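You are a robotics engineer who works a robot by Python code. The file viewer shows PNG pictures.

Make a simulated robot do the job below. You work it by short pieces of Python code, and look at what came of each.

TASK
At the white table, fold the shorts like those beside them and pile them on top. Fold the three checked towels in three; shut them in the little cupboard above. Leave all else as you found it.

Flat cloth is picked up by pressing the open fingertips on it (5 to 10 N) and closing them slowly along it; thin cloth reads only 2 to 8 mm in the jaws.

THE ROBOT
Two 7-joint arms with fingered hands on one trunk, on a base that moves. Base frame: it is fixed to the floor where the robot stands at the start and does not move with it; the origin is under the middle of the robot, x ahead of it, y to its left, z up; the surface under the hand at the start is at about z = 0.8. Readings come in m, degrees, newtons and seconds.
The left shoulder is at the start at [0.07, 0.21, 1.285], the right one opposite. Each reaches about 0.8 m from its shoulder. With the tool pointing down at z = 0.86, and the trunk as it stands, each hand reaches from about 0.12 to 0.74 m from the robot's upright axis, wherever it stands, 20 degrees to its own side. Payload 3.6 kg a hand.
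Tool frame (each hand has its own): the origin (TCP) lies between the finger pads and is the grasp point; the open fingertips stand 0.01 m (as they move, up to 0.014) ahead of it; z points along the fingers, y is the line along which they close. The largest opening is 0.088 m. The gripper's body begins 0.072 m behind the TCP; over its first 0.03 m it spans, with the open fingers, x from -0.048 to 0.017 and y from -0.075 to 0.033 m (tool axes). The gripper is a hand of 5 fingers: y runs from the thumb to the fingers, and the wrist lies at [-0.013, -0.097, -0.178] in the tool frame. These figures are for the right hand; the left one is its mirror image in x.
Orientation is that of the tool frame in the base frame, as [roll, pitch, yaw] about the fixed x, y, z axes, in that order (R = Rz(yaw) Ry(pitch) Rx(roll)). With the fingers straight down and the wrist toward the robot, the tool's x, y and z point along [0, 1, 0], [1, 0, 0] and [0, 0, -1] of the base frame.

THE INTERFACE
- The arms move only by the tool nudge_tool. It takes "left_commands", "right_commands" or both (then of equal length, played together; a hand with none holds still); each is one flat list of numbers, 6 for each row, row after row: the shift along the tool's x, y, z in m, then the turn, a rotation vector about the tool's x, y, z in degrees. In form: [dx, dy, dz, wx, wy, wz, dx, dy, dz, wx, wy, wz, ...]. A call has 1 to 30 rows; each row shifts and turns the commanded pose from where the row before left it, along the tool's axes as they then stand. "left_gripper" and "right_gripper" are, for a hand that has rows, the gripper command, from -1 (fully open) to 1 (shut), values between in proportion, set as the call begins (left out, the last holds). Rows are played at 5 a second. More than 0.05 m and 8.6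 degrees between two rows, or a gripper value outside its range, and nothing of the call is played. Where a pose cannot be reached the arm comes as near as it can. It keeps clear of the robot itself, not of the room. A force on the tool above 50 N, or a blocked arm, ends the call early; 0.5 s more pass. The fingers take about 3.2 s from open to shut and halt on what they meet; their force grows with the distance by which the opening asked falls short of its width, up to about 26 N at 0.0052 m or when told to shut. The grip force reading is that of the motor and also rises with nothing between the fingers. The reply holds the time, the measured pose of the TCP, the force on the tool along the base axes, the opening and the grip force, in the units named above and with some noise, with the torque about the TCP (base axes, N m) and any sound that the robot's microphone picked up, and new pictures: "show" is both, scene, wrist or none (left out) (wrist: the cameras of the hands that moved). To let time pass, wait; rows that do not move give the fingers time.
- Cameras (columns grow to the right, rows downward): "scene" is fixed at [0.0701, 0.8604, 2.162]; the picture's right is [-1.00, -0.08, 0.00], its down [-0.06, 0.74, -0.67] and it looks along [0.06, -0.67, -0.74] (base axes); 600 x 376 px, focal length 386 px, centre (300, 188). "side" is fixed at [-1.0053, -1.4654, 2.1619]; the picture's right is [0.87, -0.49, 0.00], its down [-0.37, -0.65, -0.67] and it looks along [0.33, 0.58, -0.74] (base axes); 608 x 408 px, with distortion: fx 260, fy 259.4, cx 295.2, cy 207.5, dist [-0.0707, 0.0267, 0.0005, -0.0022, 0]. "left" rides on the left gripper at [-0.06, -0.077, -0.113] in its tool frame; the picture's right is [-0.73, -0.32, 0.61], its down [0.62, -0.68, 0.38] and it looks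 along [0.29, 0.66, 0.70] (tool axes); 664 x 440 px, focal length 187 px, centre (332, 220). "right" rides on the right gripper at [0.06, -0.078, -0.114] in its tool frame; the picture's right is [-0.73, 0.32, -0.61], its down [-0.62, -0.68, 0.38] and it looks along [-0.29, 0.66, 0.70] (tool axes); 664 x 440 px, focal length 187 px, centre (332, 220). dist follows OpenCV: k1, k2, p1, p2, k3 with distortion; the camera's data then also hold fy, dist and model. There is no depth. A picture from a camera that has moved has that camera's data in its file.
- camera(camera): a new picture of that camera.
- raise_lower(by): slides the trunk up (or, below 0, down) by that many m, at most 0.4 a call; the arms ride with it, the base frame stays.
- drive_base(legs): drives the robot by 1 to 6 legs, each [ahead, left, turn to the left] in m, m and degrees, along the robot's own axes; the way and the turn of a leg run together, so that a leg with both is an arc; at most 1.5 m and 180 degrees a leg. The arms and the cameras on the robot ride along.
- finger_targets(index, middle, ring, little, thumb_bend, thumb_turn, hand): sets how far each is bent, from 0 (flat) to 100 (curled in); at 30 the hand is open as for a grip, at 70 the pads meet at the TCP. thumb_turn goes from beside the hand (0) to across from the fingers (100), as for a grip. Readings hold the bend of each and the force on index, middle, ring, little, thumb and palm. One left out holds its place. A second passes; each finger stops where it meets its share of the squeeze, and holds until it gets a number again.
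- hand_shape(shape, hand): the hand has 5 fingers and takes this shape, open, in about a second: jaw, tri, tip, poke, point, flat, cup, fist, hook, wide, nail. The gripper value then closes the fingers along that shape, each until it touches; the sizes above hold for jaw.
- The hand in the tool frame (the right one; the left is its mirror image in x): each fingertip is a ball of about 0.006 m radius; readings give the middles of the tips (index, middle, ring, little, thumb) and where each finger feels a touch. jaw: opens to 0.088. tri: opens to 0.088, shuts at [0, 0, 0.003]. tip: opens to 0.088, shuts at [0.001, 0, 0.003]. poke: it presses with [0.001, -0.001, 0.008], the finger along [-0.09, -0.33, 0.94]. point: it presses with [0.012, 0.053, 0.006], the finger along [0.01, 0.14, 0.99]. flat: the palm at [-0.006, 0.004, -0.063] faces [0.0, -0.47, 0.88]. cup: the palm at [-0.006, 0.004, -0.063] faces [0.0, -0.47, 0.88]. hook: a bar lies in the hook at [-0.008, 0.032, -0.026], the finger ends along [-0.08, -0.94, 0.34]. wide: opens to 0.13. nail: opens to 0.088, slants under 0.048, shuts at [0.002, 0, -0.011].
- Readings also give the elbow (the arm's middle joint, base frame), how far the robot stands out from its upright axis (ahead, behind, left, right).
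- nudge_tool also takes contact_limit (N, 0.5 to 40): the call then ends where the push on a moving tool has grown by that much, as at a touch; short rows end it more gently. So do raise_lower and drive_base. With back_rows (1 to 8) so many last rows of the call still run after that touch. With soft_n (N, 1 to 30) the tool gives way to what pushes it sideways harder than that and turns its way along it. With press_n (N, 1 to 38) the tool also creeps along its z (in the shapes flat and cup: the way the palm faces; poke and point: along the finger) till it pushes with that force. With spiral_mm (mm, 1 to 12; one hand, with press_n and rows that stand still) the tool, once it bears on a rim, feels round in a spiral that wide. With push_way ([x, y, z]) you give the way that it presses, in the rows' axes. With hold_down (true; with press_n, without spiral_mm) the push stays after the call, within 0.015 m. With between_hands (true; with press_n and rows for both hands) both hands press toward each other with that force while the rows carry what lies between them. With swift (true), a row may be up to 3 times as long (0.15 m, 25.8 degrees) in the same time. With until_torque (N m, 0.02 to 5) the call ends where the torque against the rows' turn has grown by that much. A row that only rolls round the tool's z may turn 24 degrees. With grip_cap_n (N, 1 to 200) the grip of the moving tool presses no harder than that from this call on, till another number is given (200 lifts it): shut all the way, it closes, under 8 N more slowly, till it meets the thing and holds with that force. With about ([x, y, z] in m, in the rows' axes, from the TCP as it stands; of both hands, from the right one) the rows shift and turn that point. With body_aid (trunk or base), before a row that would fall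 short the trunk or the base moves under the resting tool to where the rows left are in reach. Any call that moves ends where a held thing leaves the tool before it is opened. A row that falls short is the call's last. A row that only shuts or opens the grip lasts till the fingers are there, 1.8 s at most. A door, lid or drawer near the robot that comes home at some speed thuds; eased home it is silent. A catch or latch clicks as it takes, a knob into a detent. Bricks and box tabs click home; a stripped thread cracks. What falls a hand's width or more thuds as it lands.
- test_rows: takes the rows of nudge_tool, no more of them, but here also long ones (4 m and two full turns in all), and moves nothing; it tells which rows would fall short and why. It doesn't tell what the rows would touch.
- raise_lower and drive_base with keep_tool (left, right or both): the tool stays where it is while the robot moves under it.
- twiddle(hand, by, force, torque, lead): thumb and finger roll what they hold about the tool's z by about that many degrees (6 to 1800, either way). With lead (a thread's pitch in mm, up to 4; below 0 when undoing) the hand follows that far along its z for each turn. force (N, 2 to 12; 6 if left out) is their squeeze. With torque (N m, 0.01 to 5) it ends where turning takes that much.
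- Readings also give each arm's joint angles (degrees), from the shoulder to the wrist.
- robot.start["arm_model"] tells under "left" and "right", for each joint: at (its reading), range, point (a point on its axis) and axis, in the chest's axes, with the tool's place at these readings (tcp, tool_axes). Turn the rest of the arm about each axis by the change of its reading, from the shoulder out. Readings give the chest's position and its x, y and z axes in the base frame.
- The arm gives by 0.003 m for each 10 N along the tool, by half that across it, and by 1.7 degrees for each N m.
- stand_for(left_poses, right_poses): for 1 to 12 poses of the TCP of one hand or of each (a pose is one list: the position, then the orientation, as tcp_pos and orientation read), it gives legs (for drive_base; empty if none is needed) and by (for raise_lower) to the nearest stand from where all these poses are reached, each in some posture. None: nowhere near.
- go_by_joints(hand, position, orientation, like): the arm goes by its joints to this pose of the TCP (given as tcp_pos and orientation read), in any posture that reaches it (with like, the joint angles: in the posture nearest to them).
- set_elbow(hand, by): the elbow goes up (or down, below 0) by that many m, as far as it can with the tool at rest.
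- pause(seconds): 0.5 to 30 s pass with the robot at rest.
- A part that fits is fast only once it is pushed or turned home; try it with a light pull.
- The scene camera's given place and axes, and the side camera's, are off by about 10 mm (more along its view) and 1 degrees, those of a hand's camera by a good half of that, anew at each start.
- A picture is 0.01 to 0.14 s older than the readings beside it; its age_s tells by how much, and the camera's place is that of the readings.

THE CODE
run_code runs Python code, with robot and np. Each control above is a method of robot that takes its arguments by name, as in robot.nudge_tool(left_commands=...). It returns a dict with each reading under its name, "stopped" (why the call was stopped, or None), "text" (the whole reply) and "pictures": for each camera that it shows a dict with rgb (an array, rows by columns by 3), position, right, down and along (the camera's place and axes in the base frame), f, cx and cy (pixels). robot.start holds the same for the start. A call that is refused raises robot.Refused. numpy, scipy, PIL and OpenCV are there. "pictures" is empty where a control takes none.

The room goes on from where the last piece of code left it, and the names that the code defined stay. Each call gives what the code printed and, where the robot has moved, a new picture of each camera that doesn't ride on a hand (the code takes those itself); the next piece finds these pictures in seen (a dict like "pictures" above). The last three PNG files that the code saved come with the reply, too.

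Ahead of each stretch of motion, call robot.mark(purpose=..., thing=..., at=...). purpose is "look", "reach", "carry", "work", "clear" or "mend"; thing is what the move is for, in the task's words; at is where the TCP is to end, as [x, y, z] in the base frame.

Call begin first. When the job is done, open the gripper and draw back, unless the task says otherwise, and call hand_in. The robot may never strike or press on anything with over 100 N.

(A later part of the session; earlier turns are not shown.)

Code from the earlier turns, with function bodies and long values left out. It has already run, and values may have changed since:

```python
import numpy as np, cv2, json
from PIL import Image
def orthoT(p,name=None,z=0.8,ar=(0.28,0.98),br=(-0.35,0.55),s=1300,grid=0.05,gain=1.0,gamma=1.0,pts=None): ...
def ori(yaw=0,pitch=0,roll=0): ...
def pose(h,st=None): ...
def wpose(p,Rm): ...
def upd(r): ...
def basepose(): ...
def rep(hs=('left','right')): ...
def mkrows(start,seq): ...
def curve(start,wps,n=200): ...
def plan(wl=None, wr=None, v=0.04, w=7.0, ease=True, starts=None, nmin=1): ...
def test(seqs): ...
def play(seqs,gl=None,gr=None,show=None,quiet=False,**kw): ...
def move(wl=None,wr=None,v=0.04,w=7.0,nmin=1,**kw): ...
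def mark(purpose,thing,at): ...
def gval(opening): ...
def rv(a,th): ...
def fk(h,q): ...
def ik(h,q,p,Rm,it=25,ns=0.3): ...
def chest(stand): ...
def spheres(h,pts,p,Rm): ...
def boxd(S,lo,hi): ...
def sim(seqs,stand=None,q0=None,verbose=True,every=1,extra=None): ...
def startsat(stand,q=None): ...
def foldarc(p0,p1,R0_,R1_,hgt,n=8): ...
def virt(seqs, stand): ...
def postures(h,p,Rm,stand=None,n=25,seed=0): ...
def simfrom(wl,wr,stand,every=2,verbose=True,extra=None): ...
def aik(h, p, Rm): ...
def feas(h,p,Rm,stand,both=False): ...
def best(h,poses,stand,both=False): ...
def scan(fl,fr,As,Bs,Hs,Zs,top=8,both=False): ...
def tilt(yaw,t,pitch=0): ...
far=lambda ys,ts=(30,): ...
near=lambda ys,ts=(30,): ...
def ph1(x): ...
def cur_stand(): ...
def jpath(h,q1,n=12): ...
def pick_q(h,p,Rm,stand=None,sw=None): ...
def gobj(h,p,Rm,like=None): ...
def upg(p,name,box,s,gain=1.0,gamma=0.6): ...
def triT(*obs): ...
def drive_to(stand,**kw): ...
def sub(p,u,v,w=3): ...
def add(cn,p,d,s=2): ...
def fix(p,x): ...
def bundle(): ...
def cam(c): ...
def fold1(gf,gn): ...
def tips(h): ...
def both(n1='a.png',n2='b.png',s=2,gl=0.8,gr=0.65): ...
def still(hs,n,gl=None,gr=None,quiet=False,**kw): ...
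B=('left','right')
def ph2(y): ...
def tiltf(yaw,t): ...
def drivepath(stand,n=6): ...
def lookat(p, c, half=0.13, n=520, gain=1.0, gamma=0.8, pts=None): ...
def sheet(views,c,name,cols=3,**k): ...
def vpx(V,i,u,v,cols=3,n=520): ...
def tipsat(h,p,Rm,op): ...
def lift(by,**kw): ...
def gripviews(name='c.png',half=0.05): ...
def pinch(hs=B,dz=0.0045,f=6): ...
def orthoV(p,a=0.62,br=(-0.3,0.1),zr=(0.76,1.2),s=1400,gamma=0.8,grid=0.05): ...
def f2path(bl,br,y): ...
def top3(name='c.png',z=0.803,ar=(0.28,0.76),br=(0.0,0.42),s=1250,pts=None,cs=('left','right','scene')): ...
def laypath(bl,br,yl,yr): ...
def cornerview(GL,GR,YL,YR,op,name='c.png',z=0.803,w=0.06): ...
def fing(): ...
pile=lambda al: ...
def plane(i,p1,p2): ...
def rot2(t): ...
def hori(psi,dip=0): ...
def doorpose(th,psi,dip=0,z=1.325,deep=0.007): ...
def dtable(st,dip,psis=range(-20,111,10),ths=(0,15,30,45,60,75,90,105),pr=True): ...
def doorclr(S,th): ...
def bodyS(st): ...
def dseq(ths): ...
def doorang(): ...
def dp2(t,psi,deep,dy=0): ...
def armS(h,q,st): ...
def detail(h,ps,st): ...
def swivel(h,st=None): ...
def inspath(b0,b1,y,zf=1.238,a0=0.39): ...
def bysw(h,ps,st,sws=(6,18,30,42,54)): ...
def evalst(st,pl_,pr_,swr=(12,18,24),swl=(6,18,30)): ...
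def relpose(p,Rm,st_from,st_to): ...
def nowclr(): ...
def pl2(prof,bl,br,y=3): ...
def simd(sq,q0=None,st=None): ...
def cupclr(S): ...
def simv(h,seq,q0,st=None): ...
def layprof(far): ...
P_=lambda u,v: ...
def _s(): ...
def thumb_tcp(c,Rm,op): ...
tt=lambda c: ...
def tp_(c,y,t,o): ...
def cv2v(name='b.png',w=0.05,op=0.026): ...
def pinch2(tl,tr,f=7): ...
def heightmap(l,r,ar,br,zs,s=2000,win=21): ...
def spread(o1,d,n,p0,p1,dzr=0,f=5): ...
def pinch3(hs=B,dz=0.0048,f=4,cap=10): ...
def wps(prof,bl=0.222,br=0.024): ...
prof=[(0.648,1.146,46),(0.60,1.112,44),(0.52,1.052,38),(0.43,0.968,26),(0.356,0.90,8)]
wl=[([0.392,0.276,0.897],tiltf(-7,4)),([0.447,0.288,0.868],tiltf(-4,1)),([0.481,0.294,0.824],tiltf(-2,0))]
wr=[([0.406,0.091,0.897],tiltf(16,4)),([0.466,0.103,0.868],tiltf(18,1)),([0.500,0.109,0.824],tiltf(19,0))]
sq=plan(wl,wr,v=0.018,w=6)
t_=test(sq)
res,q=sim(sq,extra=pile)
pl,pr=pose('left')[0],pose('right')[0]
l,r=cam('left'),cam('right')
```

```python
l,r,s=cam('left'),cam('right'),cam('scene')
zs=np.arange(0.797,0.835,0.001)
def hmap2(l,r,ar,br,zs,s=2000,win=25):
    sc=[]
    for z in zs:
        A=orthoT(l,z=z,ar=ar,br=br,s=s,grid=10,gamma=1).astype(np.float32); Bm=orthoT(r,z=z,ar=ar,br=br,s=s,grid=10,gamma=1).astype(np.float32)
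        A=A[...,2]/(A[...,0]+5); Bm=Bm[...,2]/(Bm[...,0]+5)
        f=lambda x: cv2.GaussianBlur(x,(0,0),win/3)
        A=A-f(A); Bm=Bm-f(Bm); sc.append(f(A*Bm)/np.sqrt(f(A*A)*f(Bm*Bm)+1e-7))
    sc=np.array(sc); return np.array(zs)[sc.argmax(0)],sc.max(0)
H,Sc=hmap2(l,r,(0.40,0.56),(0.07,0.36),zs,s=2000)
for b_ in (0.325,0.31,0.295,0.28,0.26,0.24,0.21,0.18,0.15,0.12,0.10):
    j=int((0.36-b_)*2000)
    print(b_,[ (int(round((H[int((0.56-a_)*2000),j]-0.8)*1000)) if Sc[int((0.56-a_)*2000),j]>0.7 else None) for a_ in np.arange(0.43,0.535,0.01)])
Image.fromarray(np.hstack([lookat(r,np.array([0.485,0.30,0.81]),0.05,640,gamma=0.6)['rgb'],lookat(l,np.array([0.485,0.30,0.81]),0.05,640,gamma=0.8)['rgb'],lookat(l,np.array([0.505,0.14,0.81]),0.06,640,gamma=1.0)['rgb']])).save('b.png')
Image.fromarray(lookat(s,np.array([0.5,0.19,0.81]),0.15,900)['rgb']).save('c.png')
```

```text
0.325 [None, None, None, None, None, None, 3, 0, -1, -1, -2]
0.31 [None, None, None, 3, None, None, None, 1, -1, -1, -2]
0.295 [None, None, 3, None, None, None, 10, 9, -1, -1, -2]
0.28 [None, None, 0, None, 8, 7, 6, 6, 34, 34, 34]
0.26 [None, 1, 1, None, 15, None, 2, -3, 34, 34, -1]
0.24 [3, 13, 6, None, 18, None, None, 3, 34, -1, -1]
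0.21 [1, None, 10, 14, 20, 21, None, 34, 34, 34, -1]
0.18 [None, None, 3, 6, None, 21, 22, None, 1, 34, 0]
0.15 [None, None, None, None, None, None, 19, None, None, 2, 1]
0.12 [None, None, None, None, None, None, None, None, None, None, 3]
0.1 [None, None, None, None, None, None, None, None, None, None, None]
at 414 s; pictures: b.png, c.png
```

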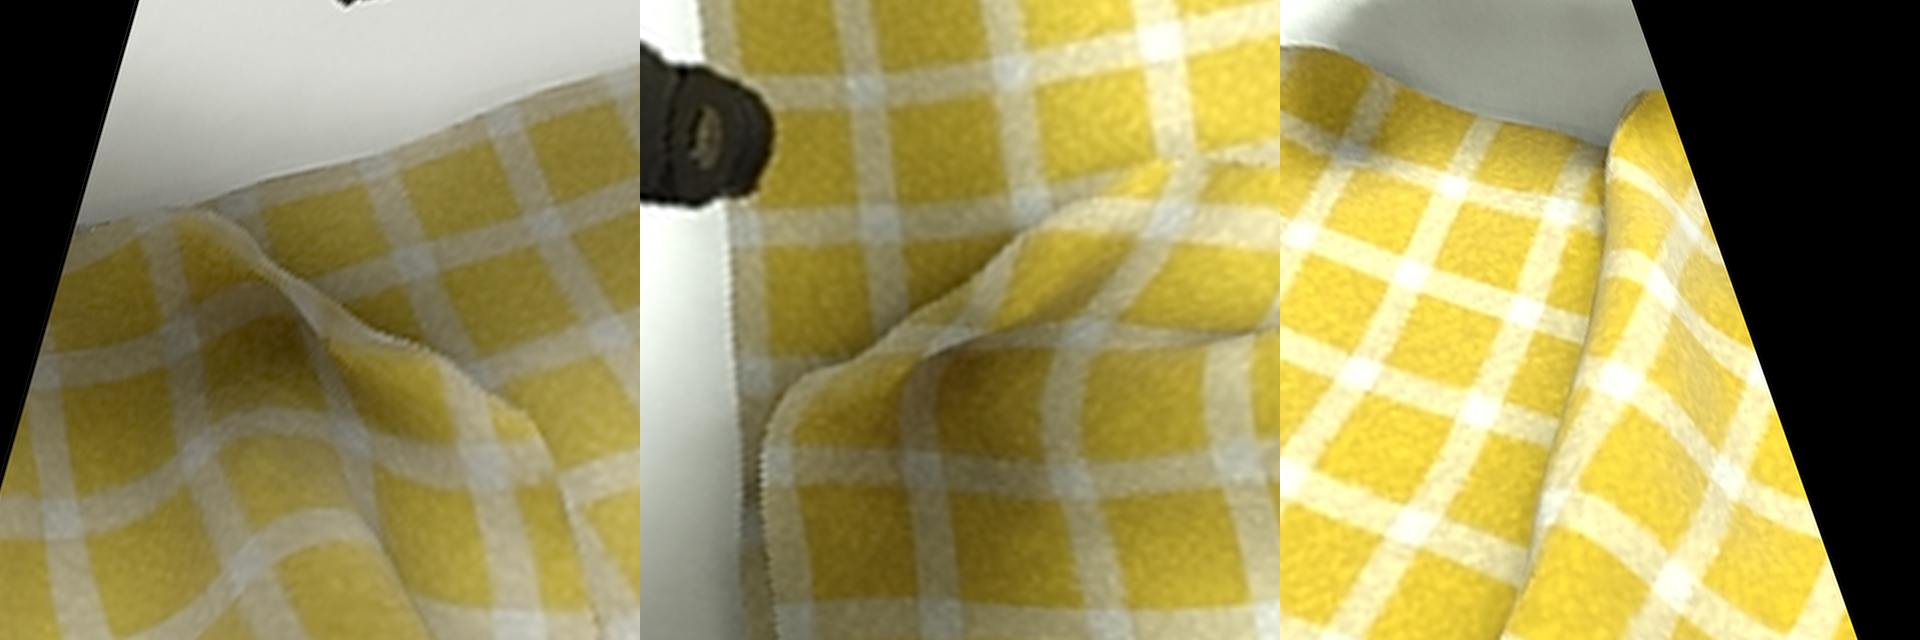

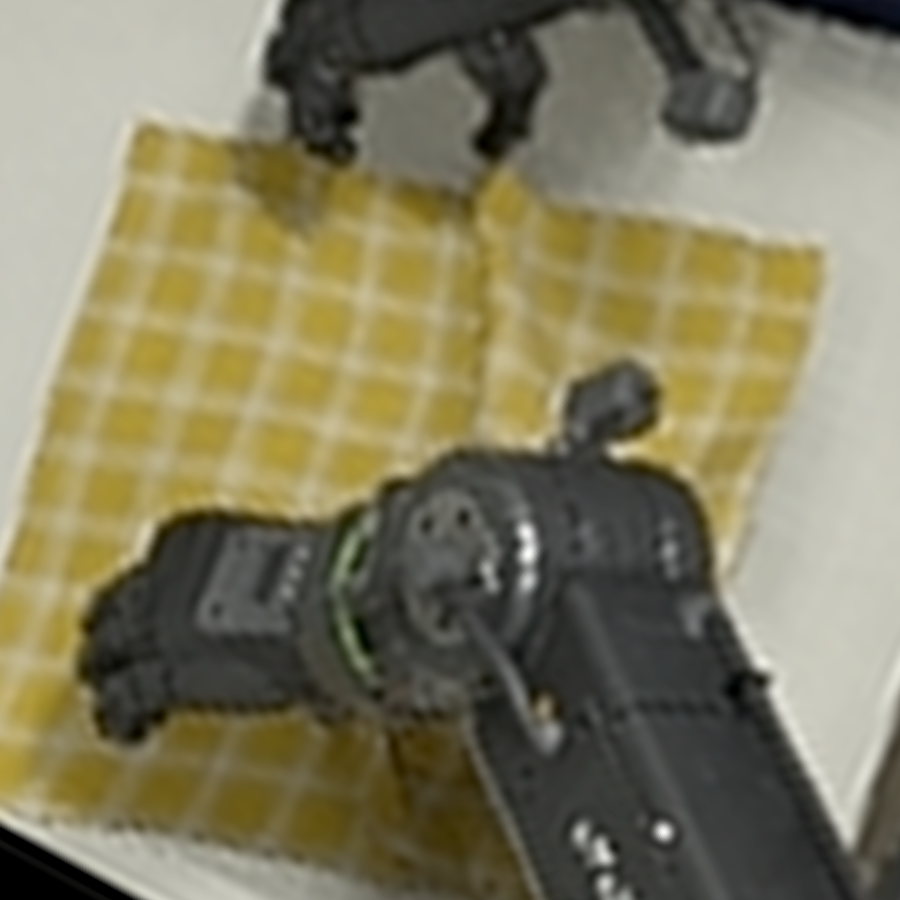

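```python
A=lookat(r,np.array([0.485,0.30,0.81]),0.05,640,gamma=0.6); Bq=lookat(l,np.array([0.485,0.30,0.81]),0.05,640,gamma=0.8)
for n,(p1,p2) in dict(edge_end=((205,212),(160,378)),ridge2=((300,305),(290,350)),x14_3=((490,462),(528,218)),ridge3=((352,440),(450,328)),short_end=((525,415),(510,165)),x12_2=((180,335),(282,468)),x12_3=((195,455),(425,478)),x12_1=((160,228),(140,465))).items():
    print(n,triT((A,*p1),(Bq,*p2)))
A2=lookat(r,np.array([0.50,0.13,0.815]),0.05,800,gamma=0.7); B2=lookat(l,np.array([0.50,0.13,0.815]),0.05,800,gamma=1.0)
Image.fromarray(np.hstack([A2['rgb'],B2['rgb']])).save('b.png')
```

```text
edge_end (array([0.4743, 0.3243, 0.8145]), [[10.2, -4.0], [0.9, 11.5]])
ridge2 (array([0.4821, 0.3054, 0.808 ]), [[-7.0, 2.4], [-0.3, -7.4]])
x14_3 (array([0.5004, 0.2674, 0.8089]), [[-5.7, 2.5], [-0.3, -5.9]])
ridge3 (array([0.4842, 0.2805, 0.804 ]), [[-1.3, 0.5], [-0.1, -1.3]])
short_end (array([0.5062, 0.2693, 0.8158]), [[-3.2, 1.5], [-0.2, -3.3]])
x12_2 (array([0.4633, 0.3075, 0.8048]), [[-3.8, 1.1], [-0.0, -4.0]])
x12_3 (array([0.4609, 0.2851, 0.8029]), [[-1.2, 0.3], [-0.0, -1.2]])
x12_1 (array([0.4648, 0.3312, 0.8056]), [[-6.1, 1.6], [0.1, -6.6]])
at 414 s; pictures: b.png
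```

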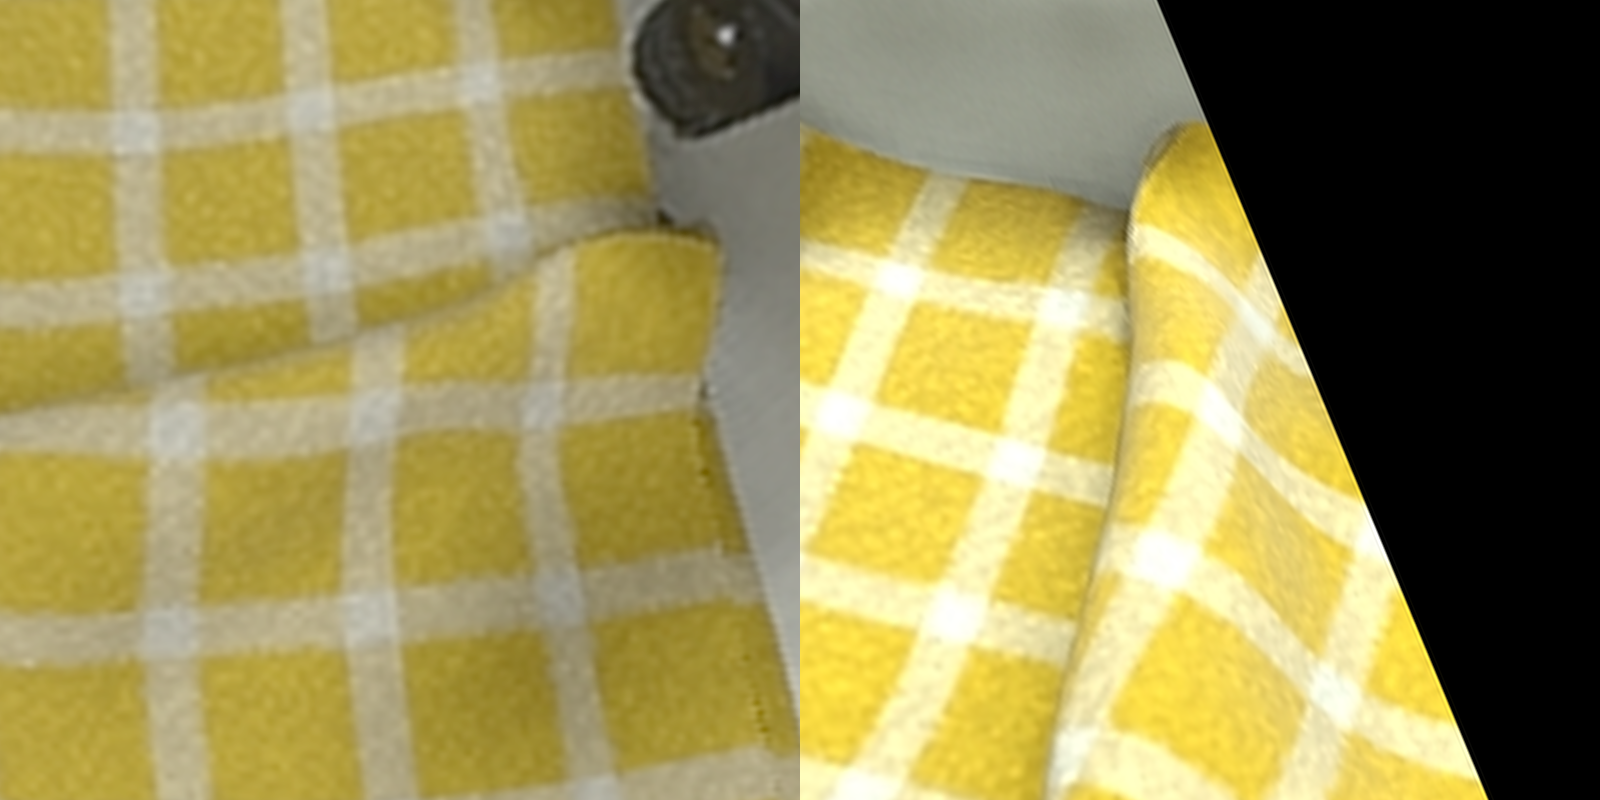

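```python
for n,(p1,p2) in dict(x13_2=((378,415),(415,400)),x13_1=((542,410),(460,325)),top1=((558,252),(340,240)),x13_3=((178,425),(365,555)),x12_3=((168,632),(532,692)),top2=((380,335),(345,385))).items():
    print(n,triT((A2,*p1),(B2,*p2)))
Rl,Rr=ori(26,1),ori(22,1)
tl=np.array([0.490,0.297,0.8138]); tr=np.array([0.503,0.119,0.8145])
sq=plan([(tl+np.array([0.003,0.002,0.025]),Rl),(tl,Rl)],[(tr+np.array([0.003,0,0.025]),Rr),(tr,Rr)],v=0.014,w=8); t_=test(sq); print(t_[:60]); res,q=sim(sq,extra=pile)
sq2=plan([(tl+np.array([-0.006,0,0.035]),tiltf(20,25)),(tl+np.array([-0.003,0,0.012]),tiltf(18,42))],[(tr+np.array([-0.006,0,0.03]),tiltf(20,25)),(tr+np.array([-0.003,0,0.012]),tiltf(18,42))],v=0.012,starts={'left':(tl,Rl),'right':(tr,Rr)}); res,q=sim(sq2,q0=q,extra=pile)
```

```text
x13_2 (array([0.4964, 0.1332, 0.8201]), [[0.0, -1.2], [1.1, 0.6]])
x13_1 (array([0.5003, 0.1111, 0.8103]), [[-0.1, 4.0], [-3.4, -2.0]])
top1 (array([0.5188, 0.1099, 0.8179]), [[-0.4, 7.3], [-5.8, -3.9]])
x13_3 (array([0.4929, 0.1569, 0.8214]), [[-0.3, 7.6], [-6.9, -4.0]])
x12_3 (array([0.4712, 0.1576, 0.8075]), [[-0.2, 4.1], [-3.9, -1.9]])
top2 (array([0.5067, 0.1328, 0.8181]), [[-0.2, 4.8], [-4.1, -2.6]])
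every row is in reach
left fingertips at the last pose, as n
 err 0.000 margin 19 arms 0.034 cup 0.244 body 0.047 table 0.073 extra 0.069 | qL [-13.   6. -27.  89. -39. -58.  73.] qR [  6.  20. -55.  84.  -7. -39.  40.]
 err 0.000 margin 21 arms 0.030 cup 0.304 body 0.050 table 0.032 extra 0.052 | qL [-12.  14. -46.  69. -98. -60. 141.] qR [  1.  17. -67.  67. -98. -49. 117.]
at 414 s; pictures: scene, side
```

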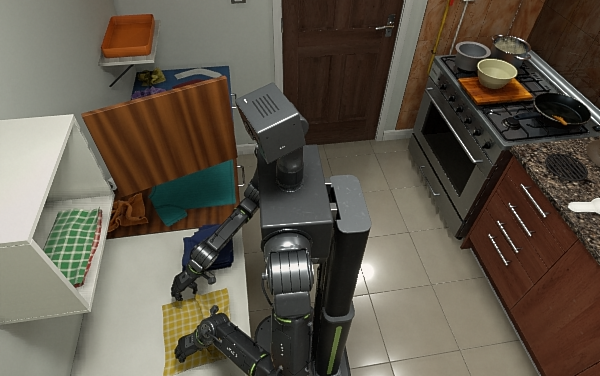

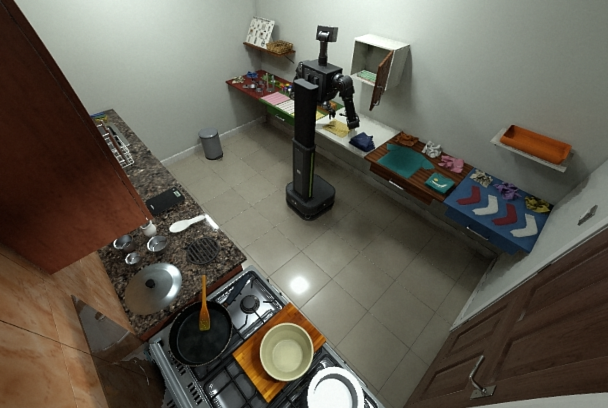

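```python
mark('mend','yellow towel',[0.49,0.297,0.814])
Rl,Rr=ori(26,1),ori(23,1)
tl=np.array([0.4905,0.297,0.8142]); tr=np.array([0.5045,0.126,0.8148])
sq=plan([(tl+np.array([0.003,0.002,0.025]),Rl),(tl,Rl)],[(tr+np.array([0.003,0,0.025]),Rr),(tr,Rr)],v=0.014,w=8); t_=test(sq); print(t_[:60]); res,q=sim(sq,extra=pile)
if t_.startswith('every') and res[:,2].min()>0.015:
    play(sq,gl=gval(0.028),gr=gval(0.03),grip_cap_n=7)
    gripviews('b.png',0.05)
```

```text
every row is in reach
left fingertips at the last pose, as n
 err 0.000 margin 19 arms 0.029 cup 0.243 body 0.047 table 0.073 extra 0.076 | qL [-13.   6. -27.  89. -39. -58.  73.] qR [  7.  20. -56.  84.  -7. -39.  39.]
t 416.1 stopped None base [ 0.1241  0.1793 -3.    ] chestz 1.4004
  left [0.4912 0.2968 0.8141] ypr [26.2  1.1  0.1] F [ 1.6 -0.3 -0.2] open 0.0301 gf 0.1 ff [0.0, 0.0, 0.0, 0.0, 0.0, 0.1] elb [0.195 0.448 1.099] q [-6.5, 15.6, -40.8, 88.9, -32.2, -65.0, 84.3]
  right [0.5052 0.1257 0.8144] ypr [23.   1.  -0.1] F [ 0.8 -1.   0.5] open 0.0311 gf 0.0 ff [0.0, 0.2, 0.0, 0.0, 0.0, 0.1] elb [ 0.225 -0.114  1.106] q [6.0, 18.5, -54.0, 83.4, -6.7, -39.1, 37.2]
at 416 s; pictures: scene, side, b.png
```

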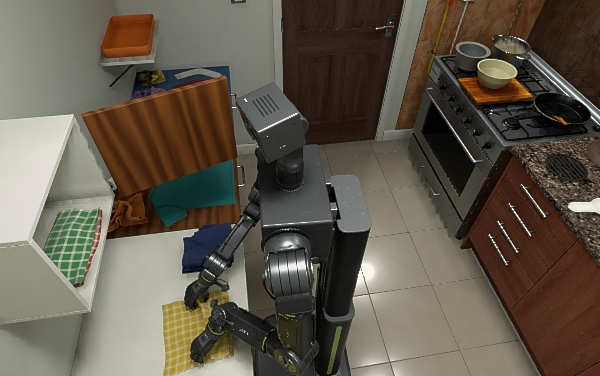

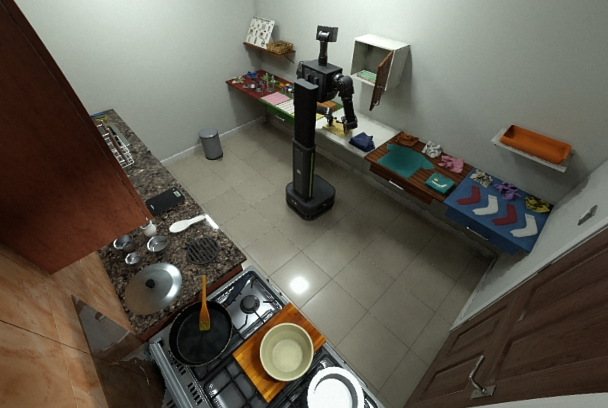

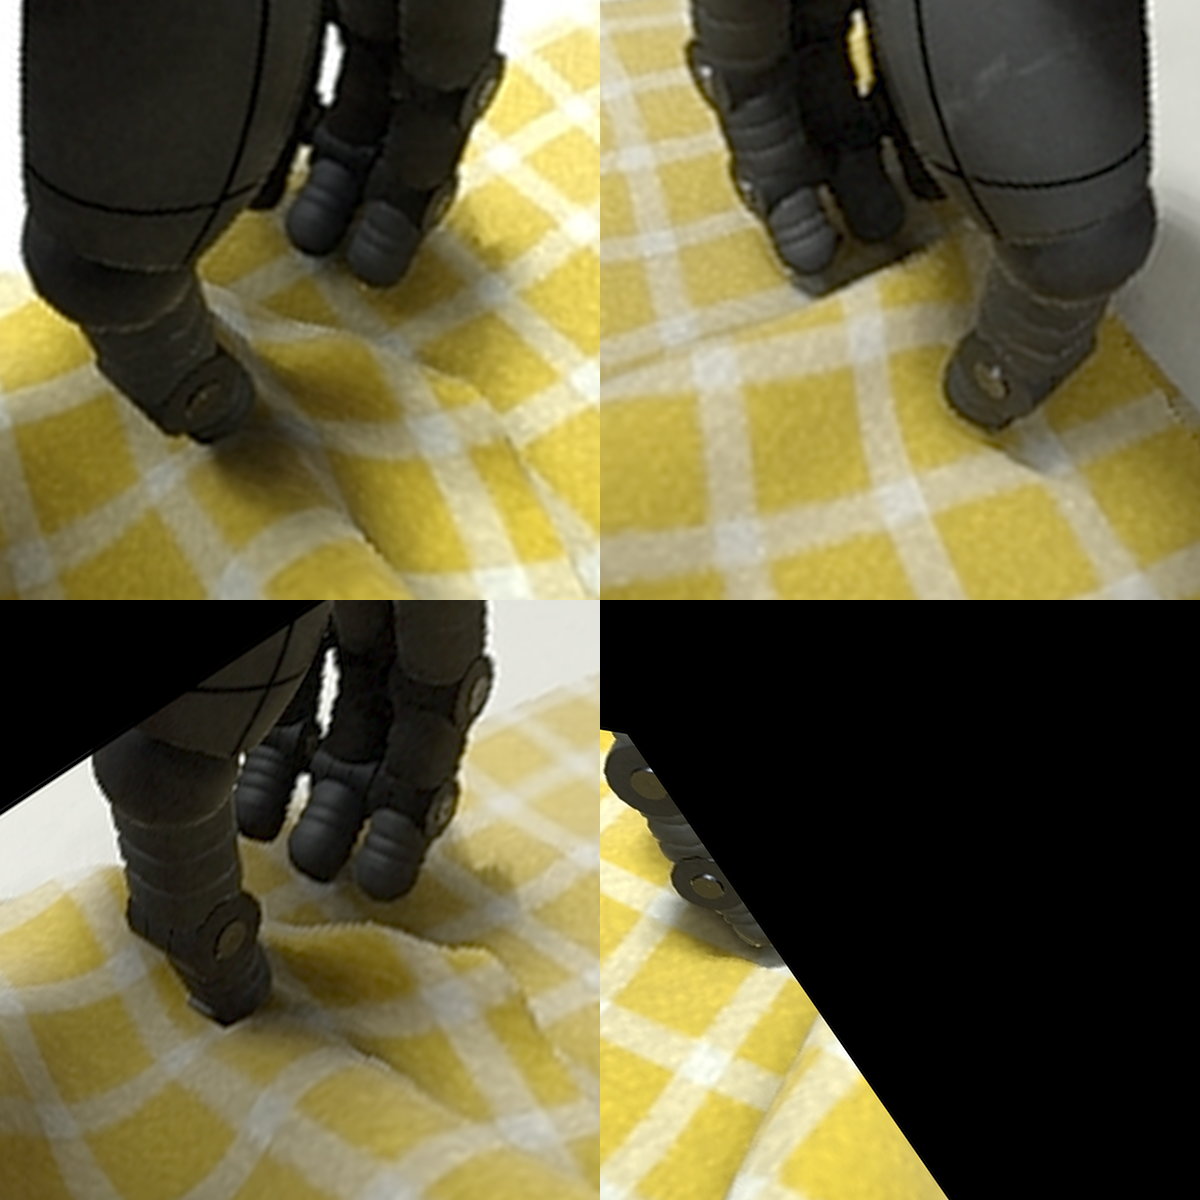

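```python
still(B,2,gl=1,gr=1); fing()
pl,pr=pose('left')[0],pose('right')[0]
sq=plan([(pl+np.array([-0.004,0,0.018]),tiltf(24,10)),(pl+np.array([-0.011,-0.001,0.036]),tiltf(20,30))],[(pr+np.array([-0.004,0,0.016]),tiltf(22,10)),(pr+np.array([-0.011,0,0.032]),tiltf(20,30))],v=0.012,w=6)
t_=test(sq); print(t_[:60]); res,q=sim(sq,extra=pile)
if t_.startswith('every') and res[:,2].min()>0.015:
    play(sq); fing(); gripviews('b.png',0.06)
    top3('c.png',z=0.805,ar=(0.35,0.68),br=(0.02,0.40),s=1700)
```

```text
t 418.5 stopped None base [ 0.1241  0.1793 -3.    ] chestz 1.4004
  left [0.4909 0.2971 0.8141] ypr [26.2  1.1  0.1] F [ 1.3 -0.1  0.9] open 0.0 gf 7.3 ff [0.0, 0.1, 0.0, 0.0, 0.1, 0.0] elb [0.195 0.448 1.099] q [-6.5, 15.6, -40.8, 88.9, -32.1, -64.9, 84.3]
  right [0.505  0.1259 0.8153] ypr [23.   1.  -0.1] F [ 0.4 -0.7  2. ] open 0.0 gf 7.0 ff [0.1, 0.0, 0.0, 0.0, 0.0, 0.0] elb [ 0.226 -0.114  1.106] q [6.0, 18.6, -54.0, 83.5, -6.6, -39.2, 37.1]
left 7.3 0.0 [[-0.006, 0.0025, 0.0042], [0.0094, 0.0015, 0.0049], [0.0, -0.0089, 0.0036]]
right 7.0 0.0 [[0.0046, 0.0037, 0.004], [-0.0092, 0.0021, 0.006], [0.0004, -0.0081, 0.0046]]
every row is in reach
left fingertips at the last pose, as n
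 err 0.000 margin 20 arms 0.026 cup 0.303 body 0.057 table 0.076 extra 0.075 | qL [-21.  14. -37.  88. -81. -50. 115.] qR [-10.  16. -47.  85. -79. -29.  84.]
t 420.6 stopped None base [ 0.1241  0.1793 -3.    ] chestz 1.4003
  left [0.4798 0.2959 0.8502] ypr [ 22.7  27.9 -11.2] F [-0.3 -0.4  0.1] open 0.0 gf 6.8 ff [0.1, 0.1, 0.0, 0.0, 0.0, 0.0] elb [0.156 0.473 1.11 ] q [-14.0, 20.5, -48.0, 88.8, -72.9, -59.0, 117.3]
  right [0.4935 0.1258 0.8462] ypr [ 22.8  28.2 -11.1] F [1.7 0.6 1.7] open 0.0 gf 7.1 ff [0.0, 0.1, 0.0, 0.0, 0.0, 0.1] elb [ 0.129 -0.079  1.1  ] q [-13.7, 11.9, -40.1, 84.4, -84.1, -23.1, 83.8]
left 6.8 0.0 [[-0.0058, 0.0023, 0.0041], [0.0094, 0.0015, 0.0049], [0.0, -0.0089, 0.0036]]
right 7.1 0.0 [[0.0056, 0.0028, 0.0034], [-0.0089, 0.0034, 0.0056], [0.0004, -0.0081, 0.0046]]
at 421 s; pictures: scene, side, b.png, c.png
```

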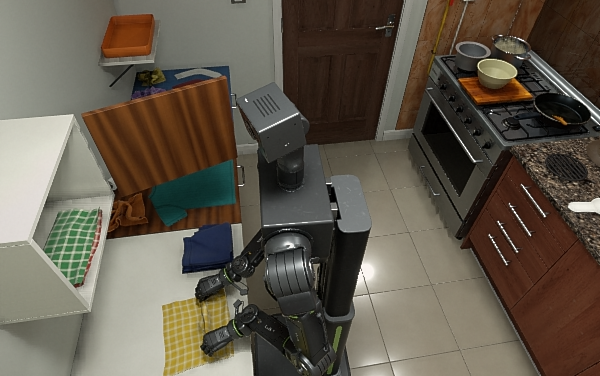

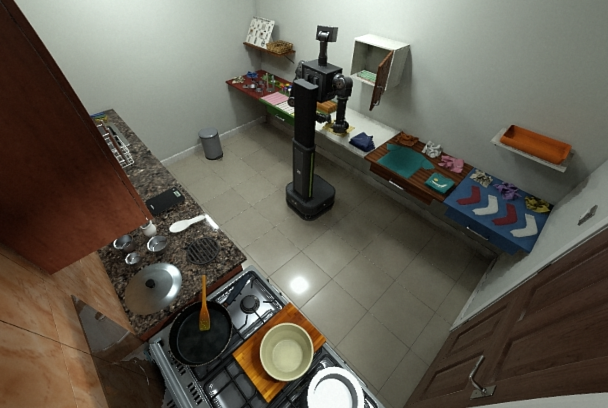

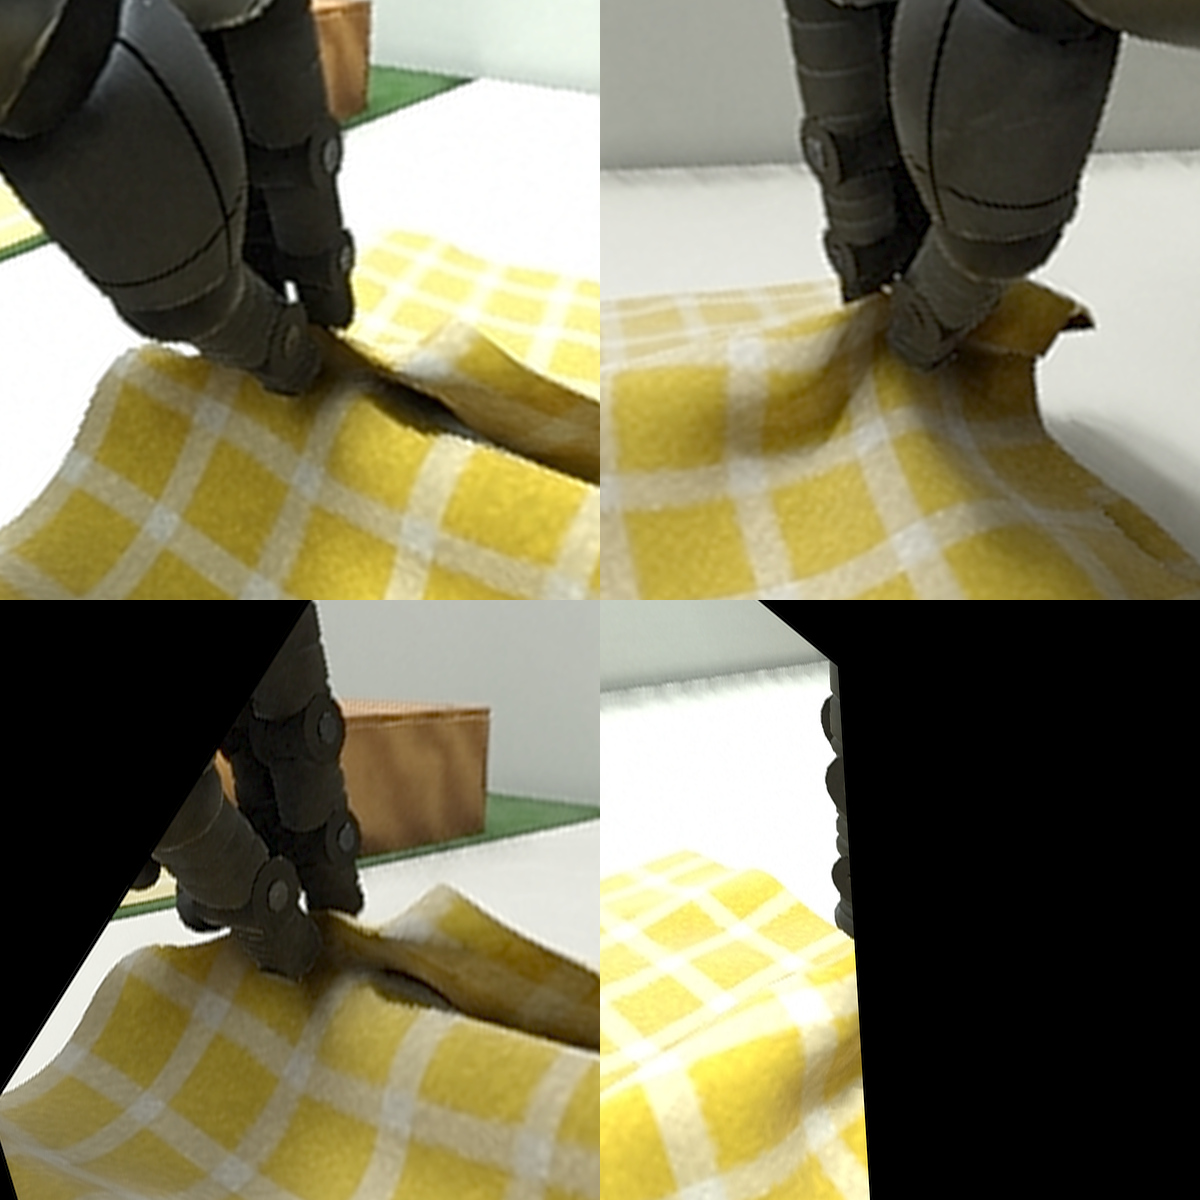

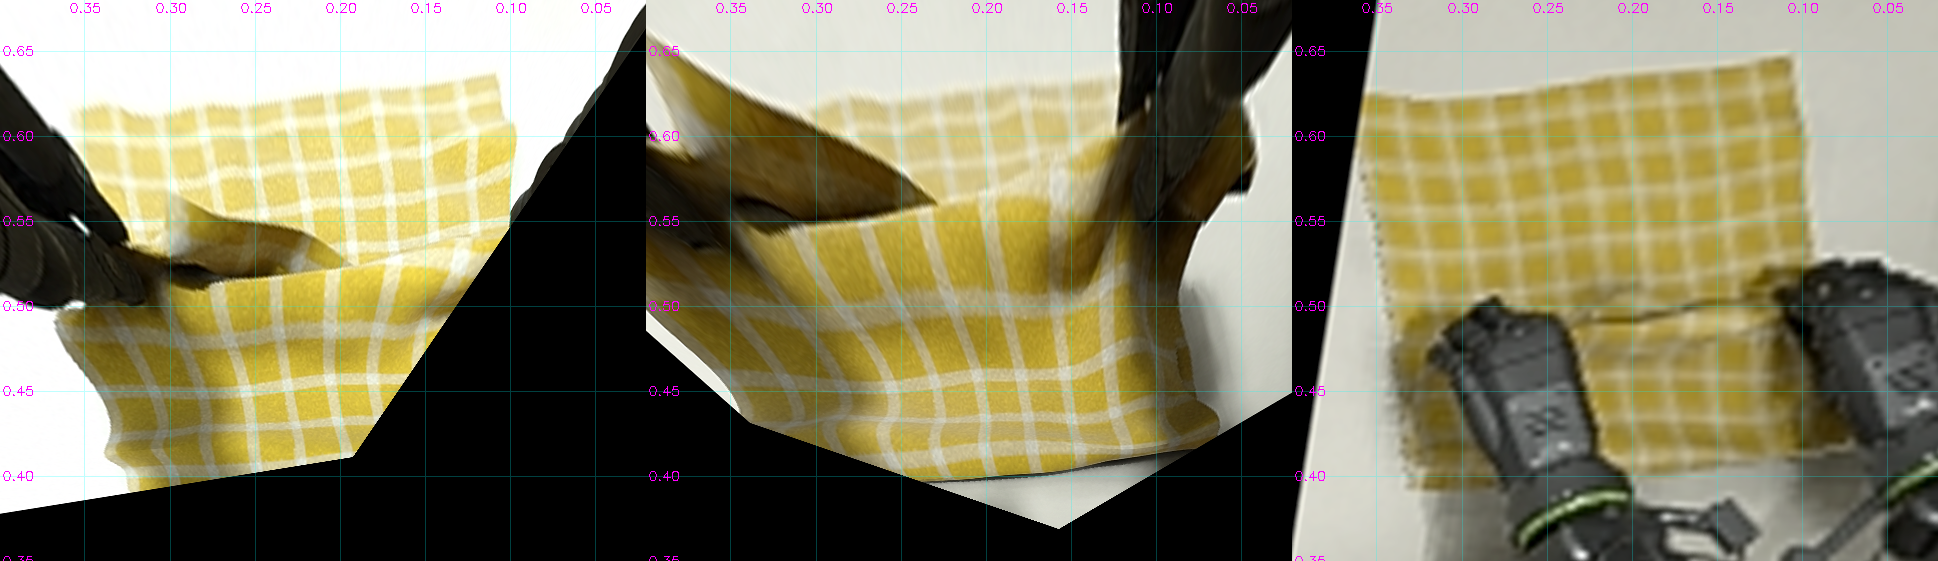

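```python
wl=[([0.490,0.298,0.845],tiltf(16,44)),([0.490,0.298,0.832],tiltf(14,46)),([0.481,0.296,0.826],tiltf(14,46))]
wr=[([0.503,0.127,0.843],tiltf(17,44)),([0.505,0.127,0.832],tiltf(16,46)),([0.498,0.126,0.826],tiltf(16,46))]
sq=plan(wl,wr,v=0.008,w=6); t_=test(sq); print(t_[:60]); res,q=sim(sq,extra=pile)
if t_.startswith('every') and res[:,2].min()>0.015 and res[:,5].min()>0.012:
    play(sq); fing(); gripviews('a.png',0.06)
    still(B,3,gl=gval(0.024),gr=gval(0.024),quiet=True)
    mark('reach','yellow towel',[0.60,0.33,0.815])
    pl,pr=pose('left')[0],pose('right')[0]
    sq=plan([(pl+np.array([-0.006,0,0.025]),tiltf(12,40)),(np.array([0.53,0.315,0.878]),ori(0,6))],[(pr+np.array([-0.006,0,0.025]),tiltf(16,40)),(np.array([0.548,0.122,0.878]),ori(16,6))],v=0.016,w=8)
    t_=test(sq); print(t_[:60]); res,q=sim(sq,extra=pile)
    play(sq)
    top3('c.png',z=0.805,ar=(0.35,0.68),br=(0.02,0.40),s=1700)
    l,r=cam('left'),cam('right')
    Image.fromarray(np.hstack([lookat(l,np.array([0.49,0.27,0.81]),0.075,850,gamma=1.0)['rgb'],lookat(r,np.array([0.505,0.14,0.81]),0.075,850,gamma=0.7)['rgb']])).save('b.png')
```

```text
every row is in reach
left fingertips at the last pose, as n
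 err 0.000 margin 16 arms 0.021 cup 0.354 body 0.075 table 0.025 extra 0.060 | qL [ -11.   14.  -50.   65. -103.  -65.  144.] qR [   3.   15.  -71.   61. -100.  -57.  123.]
t 422.6 stopped None base [ 0.1241  0.1793 -3.    ] chestz 1.4003
  left [0.4814 0.2965 0.8259] ypr [ 19.7  44.3 -13.8] F [-0.3 -0.4 -0.4] open 0.0 gf 7.4 ff [0.0, 0.0, 0.0, 0.0, 0.0, 0.1] elb [0.182 0.447 1.1  ] q [-7.9, 16.3, -55.7, 64.8, -97.3, -67.8, 143.4]
  right [0.4988 0.1252 0.8263] ypr [ 22.3  43.3 -15.8] F [1.8 1.  1.5] open 0.0 gf 7.0 ff [0.1, 0.0, 0.1, 0.1, 0.0, 0.0] elb [ 0.176 -0.072  1.094] q [-3.8, 11.1, -55.6, 61.8, -115.1, -48.0, 125.5]
left 7.4 0.0 [[-0.0054, 0.002, 0.0037], [0.0094, 0.0015, 0.0049], [0.0, -0.0089, 0.0036]]
right 7.0 0.0 [[0.0056, 0.0028, 0.0034], [-0.0089, 0.0034, 0.0056], [0.0004, -0.0081, 0.0046]]
every row is in reach
left fingertips at the last pose, as n
 err 0.000 margin 17 arms 0.021 cup 0.246 body 0.062 table 0.034 extra 0.064 | qL [ -7.  28. -38. 103. -18. -52.  59.] qR [ 11.  22. -56.  93.  -9. -48.  48.]
t 426.5 stopped None base [ 0.1241  0.1793 -3.    ] chestz 1.4
  left [0.5293 0.3149 0.8781] ypr [-0.3  6.3 -0.4] F [0.1 0.4 0.6] open 0.0234 gf 0.1 ff [0.1, 0.1, 0.0, 0.0, 0.0, 0.0] elb [0.227 0.537 1.134] q [-1.0, 34.2, -47.1, 103.7, -18.3, -54.0, 68.2]
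  right [0.5484 0.1217 0.8782] ypr [16.3  6.1  0. ] F [ 0.4 -0.6  0. ] open 0.0238 gf 0.0 ff [0.0, 0.1, 0.0, 0.0, 0.1, 0.0] elb [ 0.223 -0.111  1.104] q [4.9, 17.5, -46.7, 93.2, -9.0, -46.6, 37.2]
at 427 s; pictures: scene, side, a.png, c.png, b.png
```

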